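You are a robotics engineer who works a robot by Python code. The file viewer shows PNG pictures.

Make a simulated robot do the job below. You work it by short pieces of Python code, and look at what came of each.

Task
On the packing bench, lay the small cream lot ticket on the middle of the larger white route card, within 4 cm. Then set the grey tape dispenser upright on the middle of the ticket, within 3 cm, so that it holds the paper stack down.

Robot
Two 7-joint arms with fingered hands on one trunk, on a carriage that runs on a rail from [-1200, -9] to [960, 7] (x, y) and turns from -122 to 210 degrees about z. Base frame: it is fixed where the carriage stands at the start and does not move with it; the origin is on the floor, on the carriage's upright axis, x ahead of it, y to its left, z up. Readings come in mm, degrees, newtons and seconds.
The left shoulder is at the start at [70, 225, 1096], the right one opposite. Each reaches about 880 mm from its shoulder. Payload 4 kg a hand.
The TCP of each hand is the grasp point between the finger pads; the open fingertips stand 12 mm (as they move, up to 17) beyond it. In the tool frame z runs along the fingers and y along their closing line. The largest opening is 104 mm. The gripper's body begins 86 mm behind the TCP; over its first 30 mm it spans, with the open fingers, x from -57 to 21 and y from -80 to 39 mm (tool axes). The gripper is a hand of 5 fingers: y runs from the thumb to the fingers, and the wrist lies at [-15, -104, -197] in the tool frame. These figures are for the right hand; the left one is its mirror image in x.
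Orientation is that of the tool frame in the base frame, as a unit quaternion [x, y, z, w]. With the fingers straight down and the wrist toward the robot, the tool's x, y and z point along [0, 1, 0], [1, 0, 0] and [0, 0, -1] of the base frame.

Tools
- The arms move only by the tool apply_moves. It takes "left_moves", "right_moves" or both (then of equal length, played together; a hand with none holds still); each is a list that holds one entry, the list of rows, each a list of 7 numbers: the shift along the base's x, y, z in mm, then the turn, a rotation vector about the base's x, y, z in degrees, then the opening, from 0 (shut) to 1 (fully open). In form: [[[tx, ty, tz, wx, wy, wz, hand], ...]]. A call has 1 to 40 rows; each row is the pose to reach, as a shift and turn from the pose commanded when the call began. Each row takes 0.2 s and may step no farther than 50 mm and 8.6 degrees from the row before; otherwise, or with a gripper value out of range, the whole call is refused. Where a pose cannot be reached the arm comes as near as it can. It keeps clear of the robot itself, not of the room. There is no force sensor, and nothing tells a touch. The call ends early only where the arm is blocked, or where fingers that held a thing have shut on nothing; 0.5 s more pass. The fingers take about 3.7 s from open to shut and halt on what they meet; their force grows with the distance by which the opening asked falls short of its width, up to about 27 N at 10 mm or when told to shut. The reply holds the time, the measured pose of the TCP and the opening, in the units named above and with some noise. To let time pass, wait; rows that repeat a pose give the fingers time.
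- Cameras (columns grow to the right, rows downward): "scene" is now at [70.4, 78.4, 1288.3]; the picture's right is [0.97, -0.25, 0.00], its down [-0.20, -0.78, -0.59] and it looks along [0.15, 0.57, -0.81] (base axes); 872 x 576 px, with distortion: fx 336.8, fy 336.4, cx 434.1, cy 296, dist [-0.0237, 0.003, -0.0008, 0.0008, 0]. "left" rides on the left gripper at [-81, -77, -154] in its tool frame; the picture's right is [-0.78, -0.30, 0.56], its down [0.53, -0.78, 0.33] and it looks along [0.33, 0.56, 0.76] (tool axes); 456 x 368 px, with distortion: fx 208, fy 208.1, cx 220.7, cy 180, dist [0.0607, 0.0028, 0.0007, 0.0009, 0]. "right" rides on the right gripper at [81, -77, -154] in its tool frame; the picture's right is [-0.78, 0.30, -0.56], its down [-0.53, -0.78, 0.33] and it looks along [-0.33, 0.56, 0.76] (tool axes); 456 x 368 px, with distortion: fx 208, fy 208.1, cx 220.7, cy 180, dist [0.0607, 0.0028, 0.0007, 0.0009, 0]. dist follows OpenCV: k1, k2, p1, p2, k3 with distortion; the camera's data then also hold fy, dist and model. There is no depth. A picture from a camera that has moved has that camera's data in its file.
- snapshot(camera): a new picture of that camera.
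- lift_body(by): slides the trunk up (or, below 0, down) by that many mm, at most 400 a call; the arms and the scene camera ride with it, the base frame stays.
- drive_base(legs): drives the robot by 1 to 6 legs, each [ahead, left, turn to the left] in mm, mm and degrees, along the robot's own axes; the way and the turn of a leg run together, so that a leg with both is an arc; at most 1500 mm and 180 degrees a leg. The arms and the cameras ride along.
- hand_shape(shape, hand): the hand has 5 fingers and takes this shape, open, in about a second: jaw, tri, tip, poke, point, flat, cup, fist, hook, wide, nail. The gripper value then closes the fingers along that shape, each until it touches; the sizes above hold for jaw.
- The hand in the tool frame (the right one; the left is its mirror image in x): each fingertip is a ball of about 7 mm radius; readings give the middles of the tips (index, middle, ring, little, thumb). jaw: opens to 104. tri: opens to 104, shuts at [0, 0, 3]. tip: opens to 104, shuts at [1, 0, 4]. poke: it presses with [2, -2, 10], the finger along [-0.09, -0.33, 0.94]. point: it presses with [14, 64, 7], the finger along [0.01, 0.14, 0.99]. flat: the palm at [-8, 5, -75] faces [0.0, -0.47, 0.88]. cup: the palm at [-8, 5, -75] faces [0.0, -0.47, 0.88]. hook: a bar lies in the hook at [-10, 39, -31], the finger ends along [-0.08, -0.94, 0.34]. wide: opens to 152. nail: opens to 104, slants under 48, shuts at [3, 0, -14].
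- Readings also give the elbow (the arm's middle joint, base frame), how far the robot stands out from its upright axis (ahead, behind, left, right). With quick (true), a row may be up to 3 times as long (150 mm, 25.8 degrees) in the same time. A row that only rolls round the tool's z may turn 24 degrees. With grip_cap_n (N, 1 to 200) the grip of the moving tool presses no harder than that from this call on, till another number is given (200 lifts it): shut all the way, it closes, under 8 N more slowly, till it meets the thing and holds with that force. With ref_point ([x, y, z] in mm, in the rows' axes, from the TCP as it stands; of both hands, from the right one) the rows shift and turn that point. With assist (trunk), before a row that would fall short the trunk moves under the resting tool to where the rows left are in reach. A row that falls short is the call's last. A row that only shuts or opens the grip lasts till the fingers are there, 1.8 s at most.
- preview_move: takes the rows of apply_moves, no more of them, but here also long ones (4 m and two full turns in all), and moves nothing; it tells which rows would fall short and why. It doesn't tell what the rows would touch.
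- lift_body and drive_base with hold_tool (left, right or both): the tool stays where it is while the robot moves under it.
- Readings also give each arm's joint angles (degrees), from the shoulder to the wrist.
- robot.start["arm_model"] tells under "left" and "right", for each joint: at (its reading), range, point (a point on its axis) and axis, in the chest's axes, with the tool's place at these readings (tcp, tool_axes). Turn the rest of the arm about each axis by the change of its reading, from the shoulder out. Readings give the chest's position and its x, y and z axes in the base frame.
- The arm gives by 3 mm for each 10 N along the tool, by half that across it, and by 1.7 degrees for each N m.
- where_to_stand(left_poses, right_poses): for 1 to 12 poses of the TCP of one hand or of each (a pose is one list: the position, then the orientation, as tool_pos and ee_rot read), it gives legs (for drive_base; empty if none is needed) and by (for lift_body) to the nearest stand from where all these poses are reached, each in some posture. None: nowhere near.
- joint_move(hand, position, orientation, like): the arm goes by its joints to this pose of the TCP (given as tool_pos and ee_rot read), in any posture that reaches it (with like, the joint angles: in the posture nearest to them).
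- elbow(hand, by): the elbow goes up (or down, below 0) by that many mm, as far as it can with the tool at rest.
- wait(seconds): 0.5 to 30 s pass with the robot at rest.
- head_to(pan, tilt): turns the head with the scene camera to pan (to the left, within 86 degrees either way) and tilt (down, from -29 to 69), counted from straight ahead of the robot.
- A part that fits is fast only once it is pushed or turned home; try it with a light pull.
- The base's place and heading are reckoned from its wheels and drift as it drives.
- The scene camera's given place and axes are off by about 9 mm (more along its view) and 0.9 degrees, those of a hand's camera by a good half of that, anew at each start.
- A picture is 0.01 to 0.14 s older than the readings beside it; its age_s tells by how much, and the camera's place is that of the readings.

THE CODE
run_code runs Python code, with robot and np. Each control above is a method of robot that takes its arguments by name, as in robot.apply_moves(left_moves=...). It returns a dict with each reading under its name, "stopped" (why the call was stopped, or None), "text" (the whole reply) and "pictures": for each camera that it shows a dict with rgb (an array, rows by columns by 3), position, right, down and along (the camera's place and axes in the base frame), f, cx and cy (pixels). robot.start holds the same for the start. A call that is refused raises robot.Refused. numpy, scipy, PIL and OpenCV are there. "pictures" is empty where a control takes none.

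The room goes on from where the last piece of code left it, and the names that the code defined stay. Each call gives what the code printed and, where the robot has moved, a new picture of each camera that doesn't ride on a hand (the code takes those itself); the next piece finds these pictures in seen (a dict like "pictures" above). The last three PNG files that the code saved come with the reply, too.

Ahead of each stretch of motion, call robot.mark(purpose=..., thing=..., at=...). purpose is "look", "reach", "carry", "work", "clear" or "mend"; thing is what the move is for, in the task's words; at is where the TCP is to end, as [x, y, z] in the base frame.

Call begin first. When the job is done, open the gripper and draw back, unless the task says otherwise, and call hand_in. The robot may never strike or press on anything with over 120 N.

Request:
begin()

```text
The code runs in /workdir/runs/start0.
t: 0.0
left_tool_pos: [381.6, 405.3, 1129.6]
left_ee_rot: [0.708, 0.707, 0.0, 0.0]
left_gripper_width: 103.7
left_shape: jaw
left_fingertips: [[-5.3, 58.1, 3.3], [11.6, 58.5, 4.1], [27.4, 60.2, -0.1], [42.6, 56.4, -19.2], [-0.5, -58.8, 2.1]]
left_joint angles: [15.4, 91.3, 32.0, 119.7, 96.3, -98.4, 30.7]
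left_elbow: [81.1, 564.4, 1119.0]
right_tool_pos: [614.8, 116.4, 1096.8]
right_ee_rot: [0.707, 0.707, 0.0, 0.0]
right_gripper_width: 103.7
right_shape: jaw
right_fingertips: [[6.9, 57.1, 2.1], [-10.7, 58.8, 4.2], [-28.1, 59.8, -0.3], [-42.7, 56.6, -19.0], [-0.6, -58.6, 2.4]]
right_joint angles: [112.3, -3.3, -87.1, 63.8, -104.8, 86.8, -112.9]
right_elbow: [381.5, -186.6, 1222.4]
trunk travel left (down, up): [-591.0, 349.0]
robot x, y, heading: [-0.6, -0.9, 0.2]
stands out: [1181.0, 1421.0, 631.0, 283.0]
chest position: [-0.1, 0.4, 1096.8]
chest axes: [[1.0, 0.0, 0.0], [0.0, 1.0, 0.0], [0.0, 0.0, 1.0]]
head pan, tilt: [75.4, 53.7]
at 0 s; pictures: scene
```

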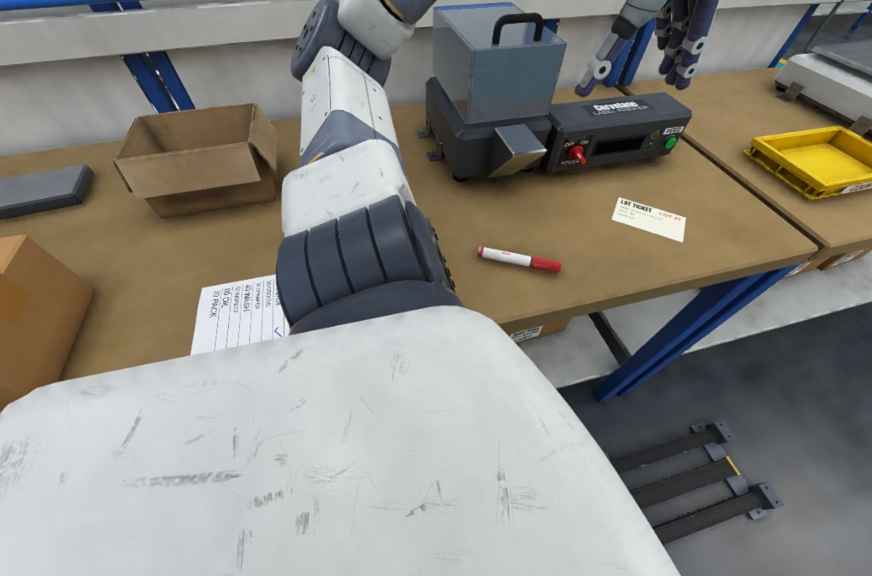

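```python
from PIL import Image
import json
print(robot.start.keys())
for k,v in robot.start.items():
    if k not in('pictures','text'): print(k,v)
def save(p,name,scale=1):
    im=Image.fromarray(p['rgb'])
    if scale!=1: im=im.resize((int(im.width*scale),int(im.height*scale)),Image.LANCZOS)
    im.save(name)
P0={}
for c in ['scene','left','right']:
    r=robot.snapshot(camera=c); p=r['pictures'][c]; P0[c]=p
    print({k:v for k,v in p.items() if k!='rgb'})
    save(p,c+'0.png',2)
```

```text
dict_keys(['stopped', 'text', 't', 'left_tool_pos', 'left_ee_rot', 'left_gripper_width', 'left_shape', 'left_fingertips', 'left_joint angles', 'left_elbow', 'right_tool_pos', 'right_ee_rot', 'right_gripper_width', 'right_shape', 'right_fingertips', 'right_joint angles', 'right_elbow', 'trunk travel left (down, up)', 'robot x, y, heading', 'stands out', 'chest position', 'chest axes', 'head pan, tilt', 'pictures', 'arm_model'])
stopped None
t 0.0
left_tool_pos [381.6, 405.3, 1129.6]
left_ee_rot [0.708, 0.707, 0.0, 0.0]
left_gripper_width 103.7
left_shape jaw
left_fingertips [[-5.3, 58.1, 3.3], [11.6, 58.5, 4.1], [27.4, 60.2, -0.1], [42.6, 56.4, -19.2], [-0.5, -58.8, 2.1]]
left_joint angles [15.4, 91.3, 32.0, 119.7, 96.3, -98.4, 30.7]
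left_elbow [81.1, 564.4, 1119.0]
right_tool_pos [614.8, 116.4, 1096.8]
right_ee_rot [0.707, 0.707, 0.0, 0.0]
right_gripper_width 103.7
right_shape jaw
right_fingertips [[6.9, 57.1, 2.1], [-10.7, 58.8, 4.2], [-28.1, 59.8, -0.3], [-42.7, 56.6, -19.0], [-0.6, -58.6, 2.4]]
right_joint angles [112.3, -3.3, -87.1, 63.8, -104.8, 86.8, -112.9]
right_elbow [381.5, -186.6, 1222.4]
trunk travel left (down, up) [-591.0, 349.0]
robot x, y, heading [-0.6, -0.9, 0.2]
stands out [1181.0, 1421.0, 631.0, 283.0]
chest position [-0.1, 0.4, 1096.8]
chest axes [[1.0, 0.0, 0.0], [0.0, 1.0, 0.0], [0.0, 0.0, 1.0]]
head pan, tilt [75.4, 53.7]
arm_model {'left': {'at': [15.39, 91.27, 31.97, 119.73, 96.26, -98.36, 30.74], 'range': [[-66.0, 170.0], [-23.0, 147.0], [-147.0, 147.0], [2.0, 144.0], [-164.0, 164.0], [-115.0, 115.0], [-172.0, 172.0]], 'point': [[70.0, 155.0, 0.0], [70.0, 225.0, 0.0], [69.4, 327.0, 2.2], [81.5, 564.7, 22.0], [148.7, 530.1, 93.9], [277.3, 420.0, 230.6], [310.4, 420.0, 186.7]], 'axis': [[0.0, -1.0, 0.0], [0.9641, 0.0, 0.2654], [0.0059, -0.9998, -0.0213], [0.7355, 0.0188, -0.6772], [-0.5912, 0.5059, -0.6281], [-0.4091, -0.8593, -0.3071], [-0.6018, 0.001, 0.7987]], 'slides': [False, False, False, False, False, False, False], 'tcp': [381.8, 404.8, 33.4], 'tool_axes': [[0.001, 1.0, -0.0006], [1.0, -0.001, 0.0], [0.0, -0.0006, -1.0]]}, 'right': {'at': [112.33, -3.3, -87.12, 63.78, -104.78, 86.85, -112.87], 'range': [[-66.0, 170.0], [-23.0, 147.0], [-147.0, 147.0], [2.0, 144.0], [-164.0, 164.0], [-115.0, 115.0], [-172.0, 172.0]], 'point': [[70.0, -155.0, 0.0], [70.0, -225.0, 0.0], [164.2, -219.1, 38.7], [382.5, -185.5, 129.5], [434.9, -99.1, 155.5], [509.6, 101.1, 196.8], [542.7, 101.1, 152.8]], 'axis': [[0.0, -1.0, 0.0], [0.3799, 0.0, -0.925], [0.9235, 0.0576, 0.3793], [-0.3768,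 -0.0502, 0.9249], [0.3432, 0.9199, 0.1897], [-0.7358, 0.3889, -0.5545], [0.6018, 0.0, -0.7986]], 'slides': [False, False, False, False, False, False, False], 'tcp': [614.0, 116.1, -0.5], 'tool_axes': [[0.0001, 1.0, 0.0001], [1.0, -0.0001, 0.0], [0.0, 0.0001, -1.0]]}}
{'position': array([  70.4,   78.4, 1288.3]), 'right': array([ 0.9678, -0.2515,  0.    ]), 'down': array([-0.2028, -0.7802, -0.5917]), 'along': array([ 0.1488,  0.5727, -0.8061]), 'f': 336.8, 'cx': 434.1, 'cy': 296.0, 'fy': 336.4, 'dist': array([-0.0237,  0.003 , -0.0008,  0.0008,  0.    ]), 'model': 'radial', 'age_s': 0.038}
{'position': array([ 303.4,  323.5, 1285.5]), 'right': array([-0.2964, -0.7764, -0.5561]), 'down': array([-0.7769,  0.5347, -0.3323]), 'along': array([ 0.5554,  0.3335, -0.7618]), 'f': 208.0, 'cx': 220.7, 'cy': 180.0, 'fy': 208.1, 'dist': array([0.0607, 0.0028, 0.0007, 0.0009, 0.    ]), 'model': 'radial', 'age_s': 0.035}
{'position': array([ 537.3,  196.1, 1249.6]), 'right': array([ 0.2955, -0.7766,  0.5565]), 'down': array([-0.7769, -0.5343, -0.3331]), 'along': array([ 0.5559, -0.3339, -0.7612]), 'f': 208.0, 'cx': 220.7, 'cy': 180.0, 'fy': 208.1, 'dist': array([0.0607, 0.0028, 0.0007, 0.0009, 0.    ]), 'model': 'radial', 'age_s': 0.044}
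at 0 s; pictures: scene0.png, left0.png, right0.png
```

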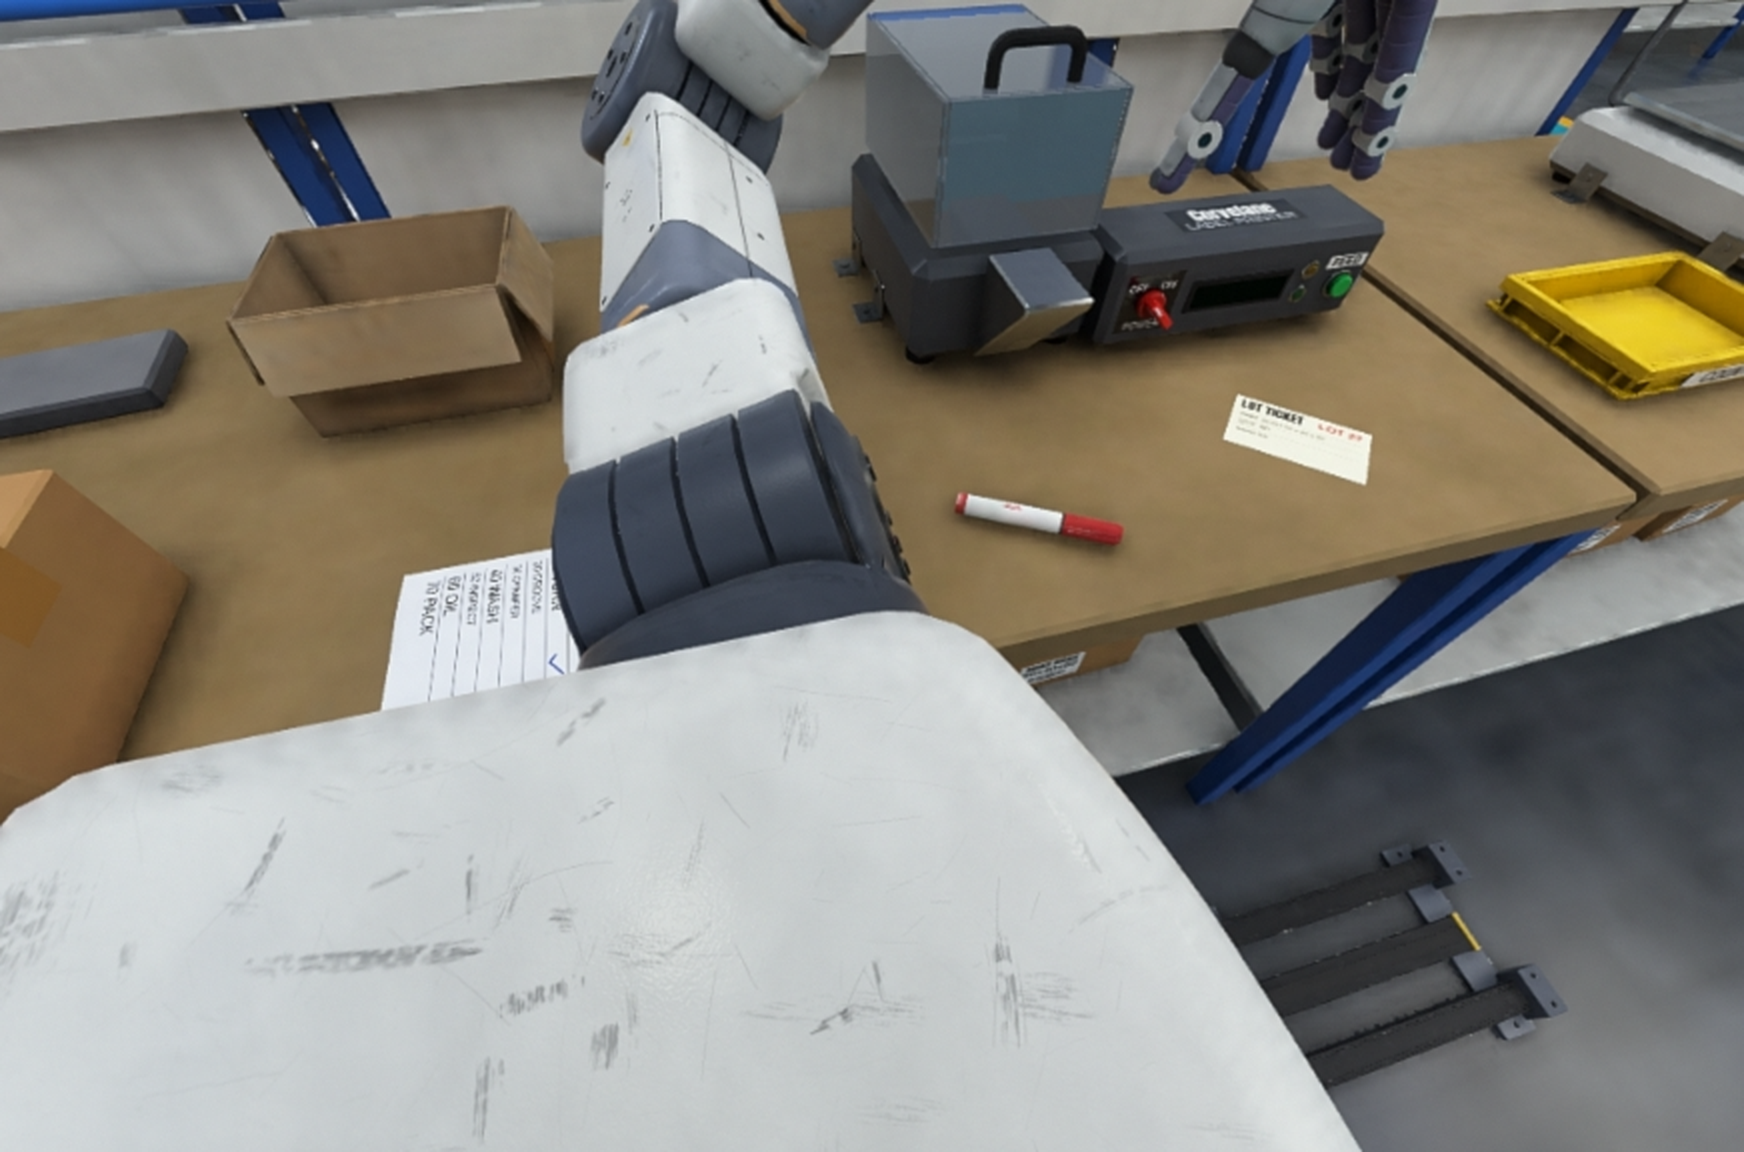

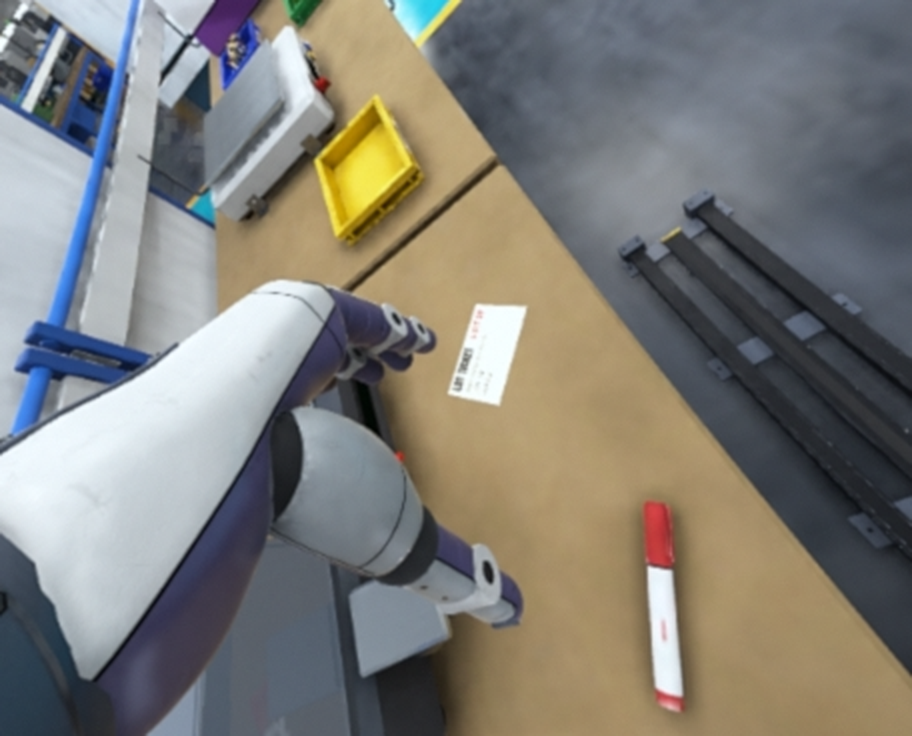

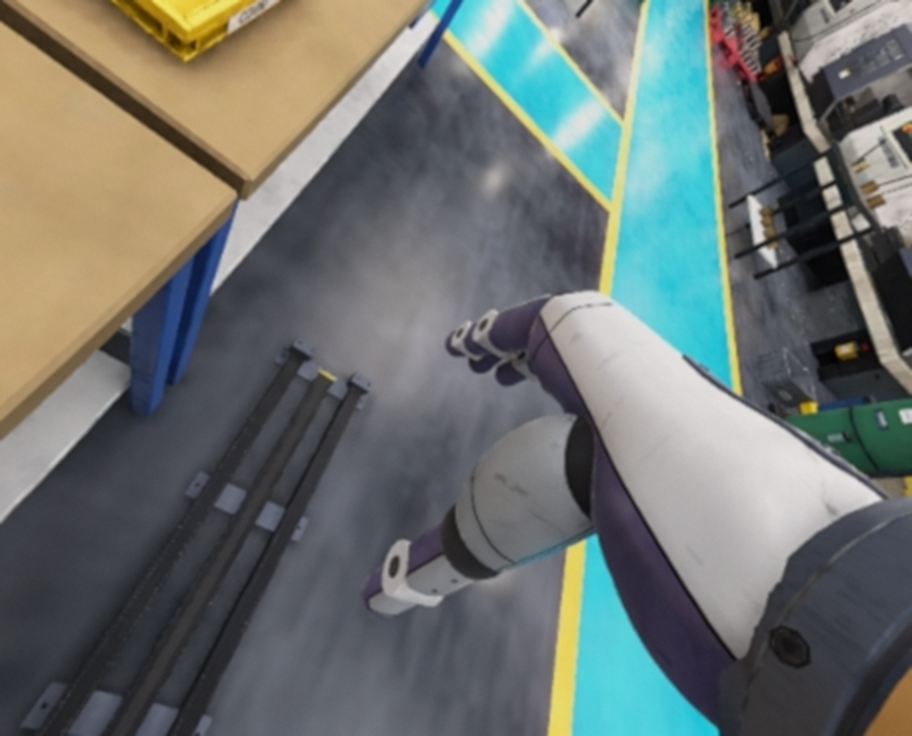

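```python
import cv2
from scipy.spatial.transform import Rotation as Rot
def KK(p): return np.array([[p['f'],0,p['cx']],[0,p['fy'],p['cy']],[0,0,1.]])
def RR(p): return np.array([p['right'],p['down'],p['along']]).T
def ray(p,uv):
    n=cv2.undistortPoints(np.array([[uv]],float),KK(p),np.array(p['dist']))[0,0]
    d=RR(p)@np.array([n[0],n[1],1]); return np.array(p['position'],float),d/np.linalg.norm(d)
def onz(p,uv,z):
    o,d=ray(p,uv); return o+d*(z-o[2])/d[2]
def proj(p,X):
    X=np.atleast_2d(np.array(X,float)); Xc=(X-np.array(p['position']))@RR(p)
    return cv2.projectPoints(Xc,np.zeros(3),np.zeros(3),KK(p),np.array(p['dist']))[0][:,0]
def tri(obs):
    A=np.zeros((3,3));b=np.zeros(3);rs=[ray(p,uv) for p,uv in obs]
    for o,d in rs:
        M=np.eye(3)-np.outer(d,d);A+=M;b+=M@o
    X=np.linalg.solve(A,b)
    return X,[round(float(np.linalg.norm(np.cross(X-o,d))),1) for o,d in rs]
def crop(p,box,name,s=6):
    im=Image.fromarray(p['rgb']).crop(box); im.resize((im.width*s,im.height*s),Image.BICUBIC).save(name)
np.set_printoptions(precision=1,suppress=True)
h=lambda u,v:((u+.5)/2-.5,(v+.5)/2-.5)
S,L,Rr=P0['scene'],P0['left'],P0['right']
for n,a,b in [('t1',(1238,394),(448,394)),('t2',(1372,433),(475,304)),('t3',(1367,484),(527,306)),('t4',(1223,438),(499,405)),('bench corner',(1634,495),(503,165)),('pen',(957,503),(671,708)),('pen2',(1121,534),(656,503))]:
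    print(n,tri([(S,h(*a)),(L,h(*b))]))
print(tri([(S,h(1634,495)),(L,h(503,165)),(Rr,h(238,192))]))
crop(S,(590,180,710,260),'a.png',8);crop(L,(210,140,280,215),'b.png',10);crop(S,(0,130,300,380),'c.png',4)
```

```text
t1 (array([552. , 509.5, 879.9]), [0.1, 0.1])
t2 (array([644.9, 430.5, 877.5]), [0.1, 0.1])
t3 (array([597. , 375.6, 875.7]), [0.2, 0.2])
t4 (array([503.4, 456.3, 879.5]), [1.0, 1.0])
bench corner (array([828.4, 307.6, 871.1]), [0.3, 0.3])
pen (array([238.1, 431.3, 887.6]), [1.7, 1.7])
pen2 (array([352.7, 366.9, 888.1]), [1.8, 1.8])
(array([847.7, 308.3, 859.7]), [5.2, 3.1, 4.7])
at 0 s; pictures: a.png, b.png, c.png
```

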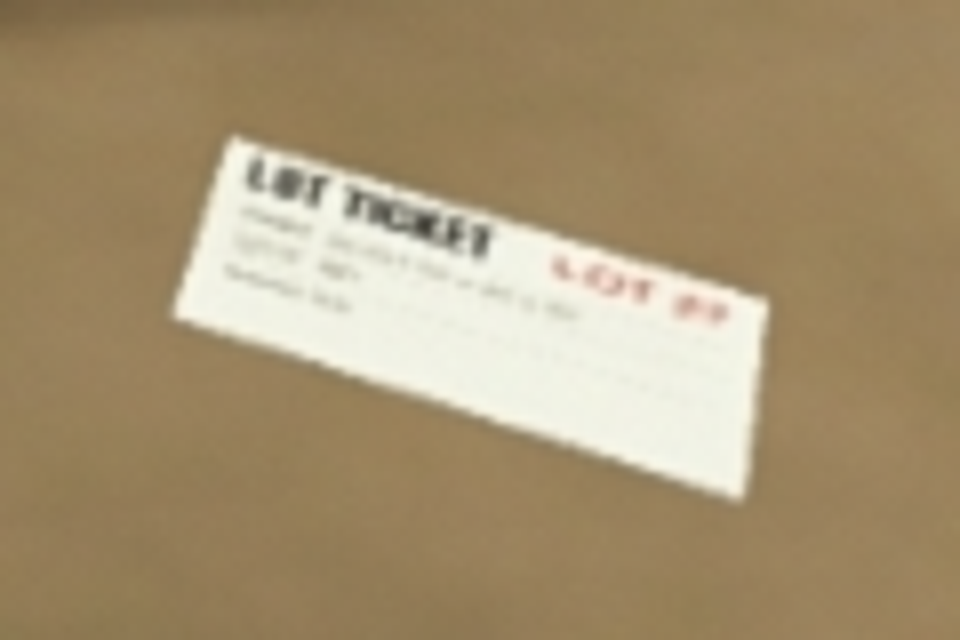

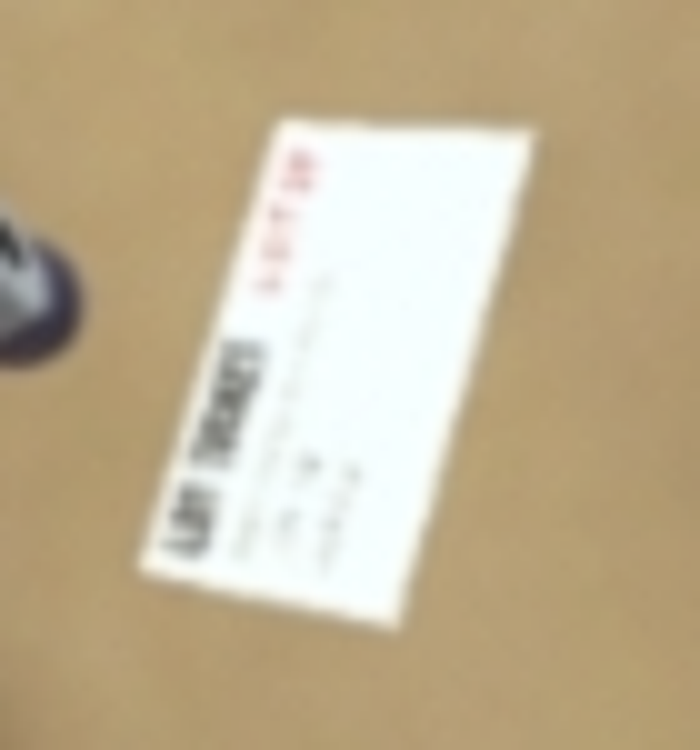

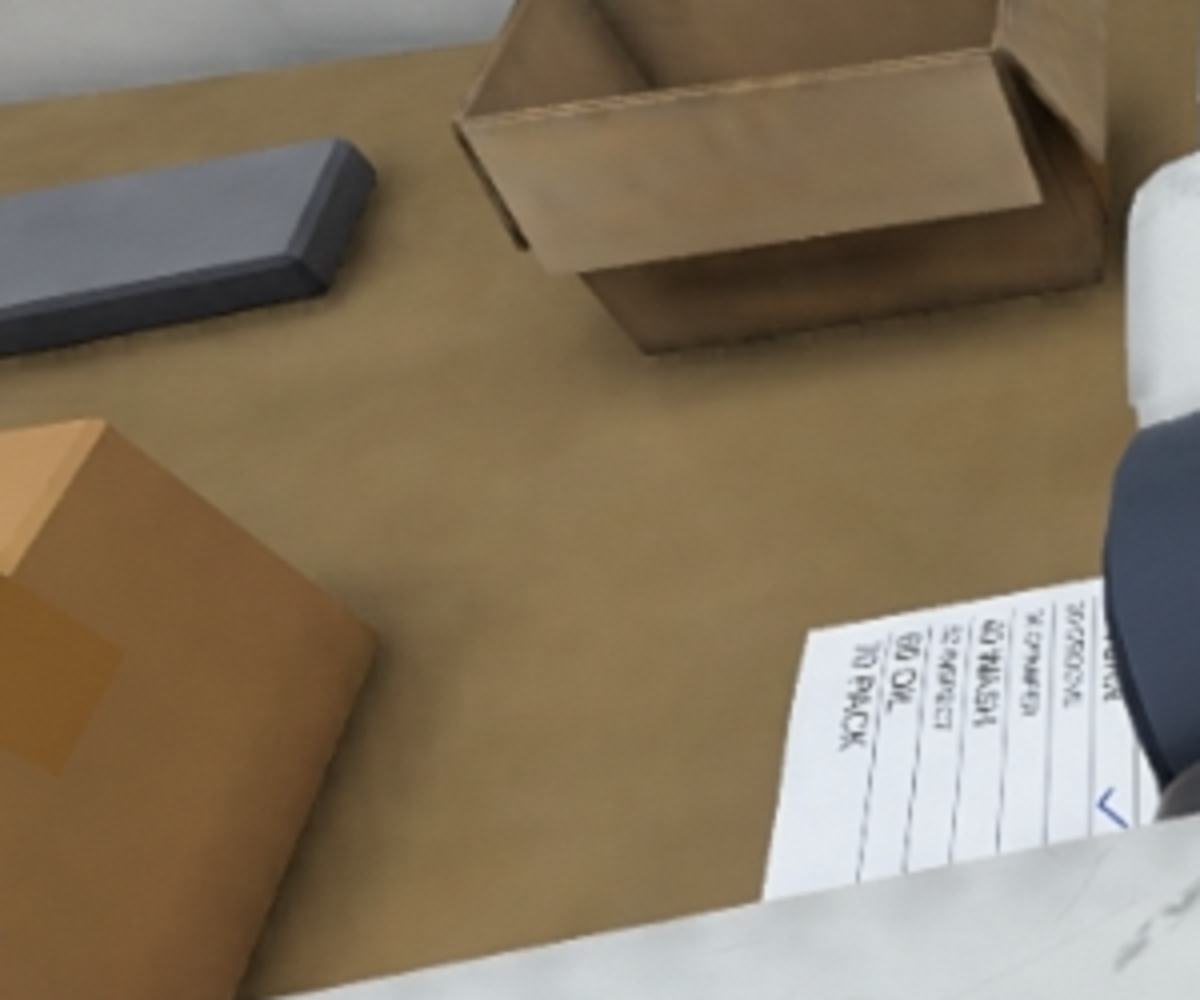

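```python
ZB=872
for n,a in [('card c1',(403,574)),('card edge',(551,549)),('card e2',(381,710)),('printer foot',(918,360)),('printer r',(1355,305)),('printer mid',(1100,345)),('openbox fl',(323,436)),('openbox fr',(550,400)),('carton',(188,580)),('carton2',(120,760)),('slab',(163,407)),('back',(0,312)),('back',(820,208)),('edge',(995,650)),('edge',(1634,495))]:
    print(n,onz(S,h(*a),ZB))
def ony(p,uv,y):
    o,d=ray(p,uv); return o+d*(y-o[1])/d[1]
print('printer top',ony(S,h(945,97),630),ony(S,h(1132,87),630),ony(S,h(1040,30),640))
print('carton top',ony(S,h(50,470),onz(S,h(188,580),ZB)[1]))
print('upright top',ony(L,h(25,335),1000))
def topview(p,z,x0,x1,y0,y1,s=1,name='top.png',grid=100):
    xs=np.arange(x0,x1,1/s);ys=np.arange(y1,y0,-1/s)
    X,Y=np.meshgrid(xs,ys);Pn=np.stack([X.ravel(),Y.ravel(),np.full(X.size,z)],1)
    Xc=(Pn-np.array(p['position']))@RR(p)
    x=Xc[:,0]/Xc[:,2];y=Xc[:,1]/Xc[:,2];k1,k2,p1,p2,k3=p['dist'];r2=x*x+y*y;rad=1+k1*r2+k2*r2*r2
    u=p['f']*(x*rad+2*p1*x*y+p2*(r2+2*x*x))+p['cx'];v=p['fy']*(y*rad+p1*(r2+2*y*y)+2*p2*x*y)+p['cy']
    u[Xc[:,2]<=0]=-9
    im=cv2.remap(p['rgb'],u.reshape(X.shape).astype('f4'),v.reshape(X.shape).astype('f4'),cv2.INTER_CUBIC)
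    raw=im.copy()
    if grid:
        ov=im.copy()
        for gx in range(int(np.ceil(x0/grid))*grid,int(x1),grid):
            c=int((gx-x0)*s);cv2.line(ov,(c,0),(c,im.shape[0]),(0,255,255),1)
        for gy in range(int(np.ceil(y0/grid))*grid,int(y1),grid):
            c=int((y1-gy)*s);cv2.line(ov,(0,c),(im.shape[1],c),(0,255,255),1)
        im=cv2.addWeighted(im,.65,ov,.35,0)
        for gx in range(int(np.ceil(x0/grid))*grid,int(x1),grid): cv2.putText(im,str(gx),(int((gx-x0)*s)+2,12),0,.4,(255,255,0),1)
        for gy in range(int(np.ceil(y0/grid))*grid,int(y1),grid): cv2.putText(im,str(gy),(2,int((y1-gy)*s)-2),0,.4,(255,255,0),1)
    if name: Image.fromarray(im).save(name)
    return raw
_=topview(S,ZB,-800,1000,200,1100,0.9)
```

```text
card c1 [-205.4  484.3  872. ]
card edge [-90.9 481.1 872. ]
card e2 [-203.   361.2  872. ]
printer foot [271.1 649.2 872. ]
printer r [785.1 628.1 872. ]
printer mid [465.4 627.  872. ]
openbox fl [-305.2  680.7  872. ]
openbox fr [-96.2 679.1 872. ]
carton [-374.5  521.9  872. ]
carton2 [-369.4  365.   872. ]
slab [-474.1  771.1  872. ]
back [-731.2 1019.9  872. ]
back [ 244.4 1007.7  872. ]
edge [222.5 301.3 872. ]
edge [826.3 307.2 872. ]
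printer top [ 271.6  630.  1108.9] [ 425.1  630.  1104.5] [ 344.1  640.  1142.2]
carton top [-371.1  521.9  990.1]
upright top [ 877.6 1000.  1146.4]
at 0 s; pictures: top.png
```

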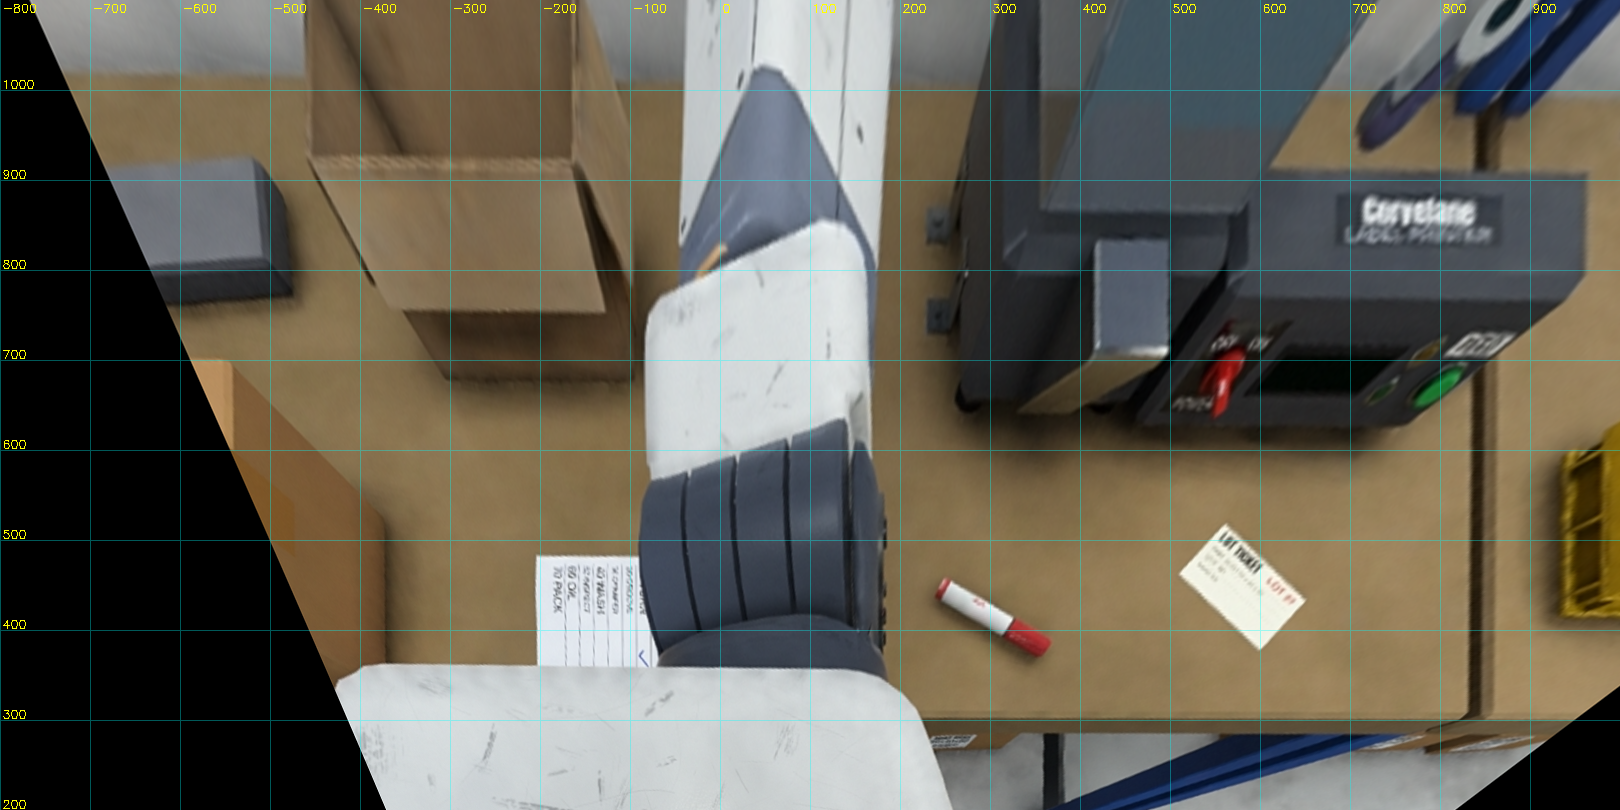

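```python
from scipy.optimize import least_squares
AM=robot.start['arm_model']
def fk(side,q):
    m=AM[side];R=np.eye(3);t=np.zeros(3);pts=[]
    for i in range(7):
        p=np.array(m['point'][i]);a=np.array(m['axis'][i]);a=a/np.linalg.norm(a)
        pts.append(R@p+t)
        Ri=Rot.from_rotvec(a*np.radians(q[i]-m['at'][i])).as_matrix()
        t=R@(p-Ri@p)+t;R=R@Ri
    return R@np.array(m['tcp'])+t,R@np.array(m['tool_axes']).T,np.array(pts)
def Rz(a): return Rot.from_euler('z',a,degrees=True).as_matrix()
def Ry(a): return Rot.from_euler('y',a,degrees=True).as_matrix()
def Rx(a): return Rot.from_euler('x',a,degrees=True).as_matrix()
RD=np.array([[0,1,0],[1,0,0],[0,0,-1.]]).T
def ori(yaw,pitch=0,roll=0): return Rz(yaw)@Rx(roll)@Ry(-pitch)@RD   # pitch: fingers swing forward/up
def ik(side,pos,R,stand,q0,w=0.02):
    bx,hd,cz=stand;C=Rz(hd);c=np.array([bx,0,cz]);pl=C.T@(np.array(pos)-c);Rl=C.T@R
    rg=np.array(AM[side]['range']);mid=rg.mean(1);hw=(rg[:,1]-rg[:,0])/2
    def f(q):
        p,Rq,_=fk(side,q)
        return np.r_[p-pl,200*Rot.from_matrix(Rq@Rl.T).as_rotvec(),w*(q-q0)*.1,1.0*((q-mid)/hw)**4]
    s=least_squares(f,np.clip(q0,rg[:,0]+1,rg[:,1]-1),bounds=(rg[:,0],rg[:,1]),max_nfev=60)
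    p,Rq,pts=fk(side,s.x)
    return s.x,np.linalg.norm(s.fun[:6]),(pts@C.T+c)
qR=np.array(AM['right']['at']);qL=np.array(AM['left']['at'])
for stand in [(100,45,1250),(250,60,1250),(250,90,1250),(150,70,1250)]:
  for yaw in (50,75):
    print(stand,yaw);q=np.array([20,40,0,90,0,0,0.])
    for pos,pt in [((580,445,880),0),((580,325,880),0),((600,285,872),45),((600,285,872),70)]:
        q,e,pts=ik('right',pos,ori(yaw,pt),stand,q);print('  ',pt,q,round(e,1),'elbow',pts[3],'wrist',pts[5])
```

```text
(100, 45, 1250) 50
   0 [ 51.5  13.4 -59.9  77.2  22.  -71.7  48.6] 0.0 elbow [ 542.    36.4 1049.5] wrist [ 524.3  355.3 1077.2]
   0 [ 47.6  34.2 -65.4 103.1  25.6 -74.   57.7] 0.0 elbow [ 589.2  -78.2 1059.6] wrist [ 524.3  235.3 1077.2]
   45 [ 18.5  42.4 -60.8 108.8 -50.4 -51.3  95.3] 0.0 elbow [ 527.2 -197.3 1004. ] wrist [474.4 111.9 937.6]
   70 [ 16.9  36.9 -66.5  91.6 -92.5 -62.7 128.1] 0.0 elbow [ 506.3 -179.9  981.7] wrist [469.4 106.  841.3]
(100, 45, 1250) 75
   0 [ 51.1  16.3 -56.3  75.4  38.5 -61.4  16.9] 0.0 elbow [ 552.    21.  1050.8] wrist [ 567.4  340.2 1077.3]
   0 [ 45.6  37.4 -60.3 100.4  41.4 -60.9  25.7] 0.0 elbow [ 591.6  -99.1 1060.8] wrist [ 567.4  220.2 1077.3]
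   45 [  2.4  37.7 -28.8 103.3  22.2  -4.2  11.7] 0.0 elbow [ 470.7 -230.7  976. ] wrist [559.2  75.1 937.6]
   70 [  0.9  30.3 -29.3  86.   17.4  34.6  10.5] 0.0 elbow [ 439.6 -209.5  951.9] wrist [557.2  67.6 841.3]
(250, 60, 1250) 50
   0 [ 27.3  10.4 -41.  102.5  -2.9 -92.7  50. ] 0.0 elbow [605.5  69.2 957.5] wrist [ 524.3  355.3 1077.2]
   0 [  9.   18.  -34.6 125.5  -6.9 -96.8  45.9] 0.0 elbow [595.3 -40.4 929.8] wrist [ 524.3  235.3 1077.2]
   45 [-13.2  32.1 -46.5 122.5 -70.3 -63.7  86.4] 0.0 elbow [ 598.5 -183.   958.9] wrist [474.4 111.9 937.6]
   70 [  -9.4   30.9  -54.1  104.  -104.1  -73.6  113.8] 0.0 elbow [ 600.3 -164.9  952.2] wrist [469.4 106.  841.3]
(250, 60, 1250) 75
   0 [ 31.9  21.5 -45.7 104.2  18.  -79.1  34.7] 0.0 elbow [667.3  50.  984.5] wrist [ 567.4  340.2 1077.2]
   0 [ 31.8  44.8 -59.6 126.4  20.7 -76.2  53.6] 0.0 elbow [ 747.8  -42.3 1040. ] wrist [ 567.4  220.2 1077.2]
   45 [ -2.7  55.2 -56.4 123.9 -68.3 -46.8 104.2] 0.0 elbow [ 714.  -185.7 1042. ] wrist [559.3  75.  937.6]
   70 [   5.8   50.2  -72.5  105.3 -104.2  -68.7  133.5] 0.0 elbow [ 710.1 -150.9 1019.5] wrist [557.3  67.6 841.3]
(250, 90, 1250) 50
   0 [ -1.8   9.8   4.1 125.7 -12.3 -94.6  34.5] 0.0 elbow [534.1  79.1 914.7] wrist [ 524.3  355.3 1077.2]
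   0 [-25.1  10.2   8.5 143.7  -9.9 -90.4  37.2] 0.0 elbow [538.1 -53.6 939. ] wrist [ 524.3  235.4 1077.2]
   45 [-52.6  17.6  -9.9 130.1 -86.8 -58.4 102.1] 0.0 elbow [ 574.5 -176.1 1036.7] wrist [474.4 111.9 937.6]
   70 [ -41.    28.5  -25.5  110.3 -108.7  -86.3  120.8] 0.0 elbow [ 629.7 -115.  1009.5] wrist [469.4 106.  841.3]
(250, 90, 1250) 75
   0 [  2.3  62.8 -24.7 126.4  23.  -71.5  63.4] 0.0 elbow [ 773.5   94.8 1088. ] wrist [ 567.4  340.2 1077.2]
   0 [ -0.4  88.9 -48.3 143.2   5.7 -63.2  98. ] 0.0 elbow [ 814.6   83.2 1228.7] wrist [ 567.5  220.2 1077.2]
   45 [-27.   74.1 -58.9 128.4 -77.  -88.7 127.6] 0.0 elbow [ 797.3   29.5 1147.7] wrist [559.3  75.  937.6]
   70 [ -36.1   55.5  -43.5  108.8 -105.4  -92.3  135.3] 0.0 elbow [ 747.4  -38.5 1076.8] wrist [557.3  67.6 841.3]
(150, 70, 1250) 50
   0 [ 23.5  32.  -29.2 106.3  11.2 -86.2  51.1] 0.0 elbow [592.4  55.  987.8] wrist [ 524.3  355.3 1077.2]
   0 [ 11.2  55.8 -33.5 126.9  17.6 -82.1  69.1] 0.0 elbow [ 662.6  -53.2 1056.8] wrist [ 524.3  235.3 1077.2]
   45 [-19.9  53.2 -35.  123.7 -61.7 -68.1 104.4] 0.0 elbow [ 615.3 -155.6 1044.4] wrist [474.4 111.9 937.6]
   70 [-19.2  42.9 -37.4 105.1 -97.9 -74.9 124.6] 0.0 elbow [ 570.6 -152.6 1001.6] wrist [469.4 106.  841.3]
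(150, 70, 1250) 75
   0 [ 27.9  44.9 -37.1 105.5  31.9 -68.3  34.7] 0.0 elbow [ 647.6   32.3 1037. ] wrist [ 567.4  340.2 1077.3]
   0 [ 13.7  67.8 -38.3 124.9  31.1 -58.3  50.7] 0.0 elbow [ 693.4  -71.8 1118. ] wrist [ 567.4  220.2 1077.2]
   45 [-30.3  67.4 -25.4 119.4 -77.7 -44.1 128.7] 0.0 elbow [ 658.7 -168.4 1121.2] wrist [559.3  75.  937.6]
   70 [ -14.7   59.9  -46.6  101.2 -106.9  -70.   149.5] 0.0 elbow [ 643.8 -140.4 1069.6] wrist [557.3  67.5 841.3]
at 0 s; pictures: none, as the robot has not moved
```

```python
np.set_printoptions(precision=1,suppress=True,linewidth=200)
def simpath(side,keys,q,n=6):
    for a,b in zip(keys[:-1],keys[1:]):
        em=0
        for s in np.linspace(0,1,n+1)[1:]:
            v=np.array(a)*(1-s)+np.array(b)*s
            q,e,pts=ik(side,v[:3],ori(v[3],v[4]),v[5:8],q,w=0.1);em=max(em,e)
        print('  ',b,q,round(em,1),'elbow',pts[3])
for cz in (1097,1220):
  for yaw in (50,70):
    st=(0,60,cz);st2=(-450,60,cz)
    keys=[(615,116,1097,0,0,0,0,1097),(615,116,1097,0,0)+st,(580,445,880,yaw,0)+st,(580,325,880,yaw,0)+st,(600,285,872,yaw,55)+st,(600,285,960,yaw,45)+st,(-80,370,890,yaw,45)+st2,(50,520,920,50,0)+st2]
    print(cz,yaw,'flipped');simpath('right',keys,qR)
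    print(cz,yaw,'normal');simpath('right',[keys[2]]+keys[2:],np.array([50,20,-50,80,20,-70,50.]))
```

```text
1097 50 flipped
   (615, 116, 1097, 0, 0, 0, 60, 1097) [ 153.5   81.6 -120.   117.8 -106.9  115.   -98.7] 0.0 elbow [ 538.3 -185.2 1152.5]
   (580, 445, 880, 50, 0, 0, 60, 1097) [  94.2   47.9  -99.5   87.9 -118.4   61.6 -120.6] 0.0 elbow [ 557.9   38.3 1111.5]
   (580, 325, 880, 50, 0, 0, 60, 1097) [  90.2   68.4  -93.7  110.  -122.4   65.2 -120.4] 0.0 elbow [ 569.1  -81.6 1096.3]
   (600, 285, 872, 50, 55, 0, 60, 1097) [ -10.6   18.7   17.5  122.8 -164.    24.5 -172. ] 12.0 elbow [ 309.1 -144.3  779. ]
   (600, 285, 960, 50, 45, 0, 60, 1097) [   6.1   20.7   18.9  132.5 -164.    60.6 -172. ] 10.0 elbow [365.2 -69.6 785. ]
   (-80, 370, 890, 50, 45, -450, 60, 1097) [  -5.3   10.    -1.2  138.5 -164.    51.9 -172. ] 90.7 elbow [-175.1  -90.9  761.7]
   (50, 520, 920, 50, 0, -450, 60, 1097) [  98.8   32.5 -100.4   81.  -115.1   67.4 -114.5] 84.3 elbow [  71.   119.8 1138.9]
1097 50 normal
   (580, 445, 880, 50, 0, 0, 60, 1097) [ 72.6  46.2 -67.3  88.   49.7 -74.6  49.9] 0.0 elbow [ 551.1   39.3 1030. ]
   (580, 325, 880, 50, 0, 0, 60, 1097) [ 74.4  67.8 -74.5 110.   54.9 -70.4  55.8] 0.0 elbow [ 567.3  -82.1 1062.7]
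   (600, 285, 872, 50, 55, 0, 60, 1097) [ 37.3  80.2 -73.6 123.5 -44.6 -62.3 118.8] 0.0 elbow [ 542.7 -173.4 1039.3]
   (600, 285, 960, 50, 45, 0, 60, 1097) [ 43.8  87.9 -58.4 132.5  -8.1 -54.4  96.2] 0.0 elbow [ 537.6 -197.2 1083. ]
   (-80, 370, 890, 50, 45, -450, 60, 1097) [ 20.2  30.2 -51.5 135.7 -38.9 -85.8  60.7] 0.0 elbow [-26.1 -30.3 818. ]
   (50, 520, 920, 50, 0, -450, 60, 1097) [ 62.8  20.2 -39.1  81.   26.2 -93.9  39.9] 0.0 elbow [ 18.7 150.4 962.8]
1097 70 flipped
   (615, 116, 1097, 0, 0, 0, 60, 1097) [ 153.5   81.6 -120.   117.8 -106.9  115.   -98.7] 0.0 elbow [ 538.3 -185.2 1152.5]
   (580, 445, 880, 70, 0, 0, 60, 1097) [  93.1   50.7  -98.1   85.2 -105.9   51.5 -148.5] 0.0 elbow [ 562.1   22.5 1106.9]
   (580, 325, 880, 70, 0, 0, 60, 1097) [  91.9   71.1  -95.7  106.3 -109.1   53.3 -148. ] 0.0 elbow [ 567.3  -98.  1099.3]
   (600, 285, 872, 70, 55, 0, 60, 1097) [ -19.    48.    11.3  115.5 -152.4    4.5 -158.6] 0.0 elbow [ 423.4 -226.9  878.1]
   (600, 285, 960, 70, 45, 0, 60, 1097) [ -19.2   65.8   20.3  124.1 -144.2   24.3 -145.8] 0.0 elbow [ 487.7 -230.9  965. ]
   (-80, 370, 890, 70, 45, -450, 60, 1097) [  -3.5   17.    -7.   137.6 -164.    49.  -172. ] 32.4 elbow [-136.1 -100.5  770.6]
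   (50, 520, 920, 50, 0, -450, 60, 1097) [  99.1   32.5 -100.9   81.  -114.8   67.1 -114.4] 34.6 elbow [  70.8  119.8 1140.4]
1097 70 normal
   (580, 445, 880, 70, 0, 0, 60, 1097) [ 66.2  46.6 -56.6  85.2  58.4 -69.2  22.6] 0.0 elbow [ 548.6   28.8 1008. ]
   (580, 325, 880, 70, 0, 0, 60, 1097) [ 63.7  69.1 -61.2 106.3  66.1 -62.8  27.6] 0.0 elbow [ 563.3  -97.2 1044.7]
   (600, 285, 872, 70, 55, 0, 60, 1097) [ 25.4  87.  -61.5 115.5 -71.8 -39.5 147.8] 0.0 elbow [ 535.  -200.5 1069. ]
   (600, 285, 960, 70, 45, 0, 60, 1097) [ 38.   96.6 -55.4 124.1 -28.  -21.6 117. ] 0.0 elbow [ 521.6 -225.9 1121.7]
   (-80, 370, 890, 70, 45, -450, 60, 1097) [ 33.5  54.  -63.  138.7 -23.8 -66.   77.6] 0.0 elbow [ 71.9 -75.1 923.4]
   (50, 520, 920, 50, 0, -450, 60, 1097) [ 79.7  31.2 -70.   81.   48.1 -81.8  55.7] 0.0 elbow [  66.9  125.3 1049.9]
1220 50 flipped
   (615, 116, 1097, 0, 0, 0, 60, 1220) [ 112.1   91.2  -96.8  127.5 -118.9  104.3  -91.7] 0.0 elbow [ 531.  -210.9 1222.7]
   (580, 445, 880, 50, 0, 0, 60, 1220) [  80.5   45.1 -100.    82.6 -129.9   51.9 -114.1] 0.0 elbow [ 551.3   51.  1174.6]
   (580, 325, 880, 50, 0, 0, 60, 1220) [  73.5   65.   -94.2  104.6 -137.6   54.1 -112. ] 0.0 elbow [ 566.8  -67.8 1172.7]
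   (600, 285, 872, 50, 55, 0, 60, 1220) [ -15.    18.8   11.5  104.8 -164.     1.3 -172. ] 19.4 elbow [ 295.9 -164.   905.3]
   (600, 285, 960, 50, 45, 0, 60, 1220) [  -9.    19.3   16.4  121.9 -164.    34.9 -172. ] 18.0 elbow [ 316.1 -137.6  901.9]
   (-80, 370, 890, 50, 45, -450, 60, 1220) [ -16.4   10.3   -4.4  122.1 -164.    23.8 -172. ] 92.7 elbow [-206.7 -147.   893.3]
   (50, 520, 920, 50, 0, -450, 60, 1220) [  88.1   30.8 -105.    78.2 -125.    57.8 -107.1] 85.9 elbow [  67.   130.6 1204.9]
1220 50 normal
   (580, 445, 880, 50, 0, 0, 60, 1220) [ 50.6  39.4 -51.7  82.6  33.9 -68.2  45.3] 0.0 elbow [ 515.5   35.5 1056.4]
   (580, 325, 880, 50, 0, 0, 60, 1220) [ 43.4  61.2 -55.5 104.6  38.6 -63.8  54.9] 0.0 elbow [ 546.4  -83.9 1098.5]
   (600, 285, 872, 50, 55, 0, 60, 1220) [  0.7  60.4 -40.8 105.9 -66.2 -52.3 122.4] 0.0 elbow [ 488.9 -181.5 1040.9]
   (600, 285, 960, 50, 45, 0, 60, 1220) [ -0.8  71.1 -27.3 122.6 -31.  -49.7  98.6] 0.0 elbow [ 513.8 -197.3 1100.7]
   (-80, 370, 890, 50, 45, -450, 60, 1220) [  2.2  26.2 -46.1 120.4 -55.6 -65.5  73.2] 0.0 elbow [-88.6 -98.  909.2]
   (50, 520, 920, 50, 0, -450, 60, 1220) [ 48.4  16.7 -34.3  78.2  15.4 -82.4  37.4] 0.0 elbow [ -16.4  127.  1013.9]
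1220 70 flipped
   (615, 116, 1097, 0, 0, 0, 60, 1220) [ 112.1   91.2  -96.8  127.5 -118.9  104.3  -91.7] 0.0 elbow [ 531.  -210.9 1222.7]
   (580, 445, 880, 70, 0, 0, 60, 1220) [  81.    47.6 -100.8   79.8 -115.2   39.2 -143.5] 0.0 elbow [ 555.9   37.4 1178.3]
   (580, 325, 880, 70, 0, 0, 60, 1220) [  78.5   67.4 -100.2  101.1 -123.1   38.9 -139.7] 0.0 elbow [ 567.7  -79.4 1186.9]
   (600, 285, 872, 70, 55, 0, 60, 1220) [ -16.    42.4   -1.3   98.4 -153.9  -12.9 -165.6] 0.0 elbow [ 403.2 -209.7  973. ]
   (600, 285, 960, 70, 45, 0, 60, 1220) [ -17.9   52.5    7.7  114.8 -151.4   12.4 -156.1] 0.0 elbow [ 443.  -225.8 1019.2]
   (-80, 370, 890, 70, 45, -450, 60, 1220) [ -13.1   20.5  -10.9  121.6 -164.    22.6 -172. ] 40.1 elbow [-146.6 -156.   904.2]
   (50, 520, 920, 50, 0, -450, 60, 1220) [  88.6   30.7 -105.8   78.2 -124.7   57.5 -106.8] 42.3 elbow [  66.7  131.2 1207.2]
1220 70 normal
   (580, 445, 880, 70, 0, 0, 60, 1220) [ 47.1  39.5 -43.8  79.8  45.8 -61.9  16.5] 0.0 elbow [ 512.1   25.9 1046.1]
   (580, 325, 880, 70, 0, 0, 60, 1220) [ 35.3  60.9 -43.5 101.1  52.  -55.8  24.1] 0.0 elbow [ 538.5  -98.3 1083.8]
   (600, 285, 872, 70, 55, 0, 60, 1220) [-15.9  38.6   2.2  98.4   4.9  11.8  32.8] 0.0 elbow [ 387.2 -204.7  959.4]
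   (600, 285, 960, 70, 45, 0, 60, 1220) [-18.6  56.    5.9 114.8  14.2 -11.   40.7] 0.0 elbow [ 454.2 -229.1 1034.9]
   (-80, 370, 890, 70, 45, -450, 60, 1220) [-14.3  15.2 -17.2 122.9 -21.3 -25.9  30.6] 0.0 elbow [-179.4 -148.   895.8]
   (50, 520, 920, 50, 0, -450, 60, 1220) [ 45.9  12.8 -27.8  78.2  10.3 -83.5  32.6] 0.0 elbow [ -36.7  133.2 1000.7]
at 0 s; pictures: none, as the robot has not moved
```

```python
def state():
    return robot.snapshot(camera='scene')
st0=state()
CMD={s:(np.array(st0[s+'_tool_pos']),Rot.from_quat(st0[s+'_ee_rot']).as_matrix()) for s in('left','right')}
def row(side,p,R,g,base=None):
    p0,R0=base or CMD[side]
    return [*(np.array(p)-p0).tolist(),*np.degrees(Rot.from_matrix(R@R0.T).as_rotvec()).tolist(),float(g)]
def emu(p,R,stand):
    bx,hd,cz=stand;C=Rz(hd)
    return C.T@(np.array(p)-[bx,0,cz])+[0,0,1097],C.T@R
for stand,stand2 in [((0,60,1220),(-500,60,1220))]:
  for y0,y1,y2 in [(50,50,50),(60,70,80),(70,85,90)]:
    keys=[((580,445,950),y0,0,stand),((580,445,880),y0,0,stand),((580,325,880),y0,0,stand),((590,280,890),y1,25,stand),((600,285,872),y1,55,stand),((600,285,960),y1,45,stand),((-80,370,890),y2,45,stand2)]
    rows=[row('right',*emu(p,ori(y,pt),s),1) for p,y,pt,s in keys]
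    r=robot.preview_move(right_moves=[rows]);print(y0,y1,r.keys());print(r['text'])
```

```text
Traceback (most recent call last):
  File "code6", line 5, in <module>
    CMD={s:(np.array(st0[s+'_tool_pos']),Rot.from_quat(st0[s+'_ee_rot']).as_matrix()) for s in('left','right')}
                     ~~~^^^^^^^^^^^^^^^
KeyError: 'left_tool_pos'
at 0 s; pictures: none, as the robot has not moved
```

```python
print(st0.keys())
st0=robot.start
CMD={s:(np.array(st0[s+'_tool_pos']),Rot.from_quat(st0[s+'_ee_rot']).as_matrix()) for s in('left','right')}
def row(side,p,R,g,base=None):
    p0,R0=base or CMD[side]
    return [*(np.array(p)-p0).tolist(),*np.degrees(Rot.from_matrix(R@R0.T).as_rotvec()).tolist(),float(g)]
def emu(p,R,stand):
    bx,hd,cz=stand;C=Rz(hd)
    return C.T@(np.array(p)-[bx,0,cz])+[0,0,1097],C.T@R
for stand,stand2 in [((0,60,1220),(-500,60,1220))]:
  for y0,y1,y2 in [(50,50,50),(60,70,80),(70,85,90)]:
    keys=[((580,445,950),y0,0,stand),((580,445,880),y0,0,stand),((580,325,880),y0,0,stand),((590,280,890),y1,25,stand),((600,285,872),y1,55,stand),((600,285,960),y1,45,stand),((-80,370,890),y2,45,stand2)]
    rows=[row('right',*emu(p,ori(y,pt),s),1) for p,y,pt,s in keys]
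    r=robot.preview_move(right_moves=[rows]);print(y0,y1,r.keys());print(r['text'])
```

```text
dict_keys(['stopped', 'text', 'taken', 'pictures'])
50 50 dict_keys(['stopped', 'text', 'right hand would fall short', 'right fingertips at the last pose, as now bent (base frame)', 'pictures'])
right hand would fall short: row 4, 5, 6, 7 (row 4: joint 5 at its end (1 is at the shoulder); short by 20.0 mm and 10.0 degrees; another posture of the arm reaches the last pose; with assist the robot looks for a place from which the rows are in reach)
right fingertips at the last pose, as now bent (base frame): [[573.0, -181.0, 805.0], [572.0, -198.0, 805.0], [566.0, -214.0, 808.0], [549.0, -226.0, 820.0], [490.0, -172.0, 723.0]]
60 70 dict_keys(['stopped', 'text', 'every row is in reach', 'right fingertips at the last pose, as now bent (base frame)', 'pictures'])
every row is in reach
right fingertips at the last pose, as now bent (base frame): [[568.0, -159.0, 805.0], [575.0, -174.0, 805.0], [578.0, -191.0, 808.0], [570.0, -210.0, 820.0], [492.0, -193.0, 723.0]]
70 85 dict_keys(['stopped', 'text', 'every row is in reach', 'right fingertips at the last pose, as now bent (base frame)', 'pictures'])
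every row is in reach
right fingertips at the last pose, as now bent (base frame): [[564.0, -152.0, 805.0], [574.0, -166.0, 805.0], [580.0, -182.0, 808.0], [574.0, -203.0, 820.0], [495.0, -199.0, 723.0]]
at 0 s; pictures: scene
```

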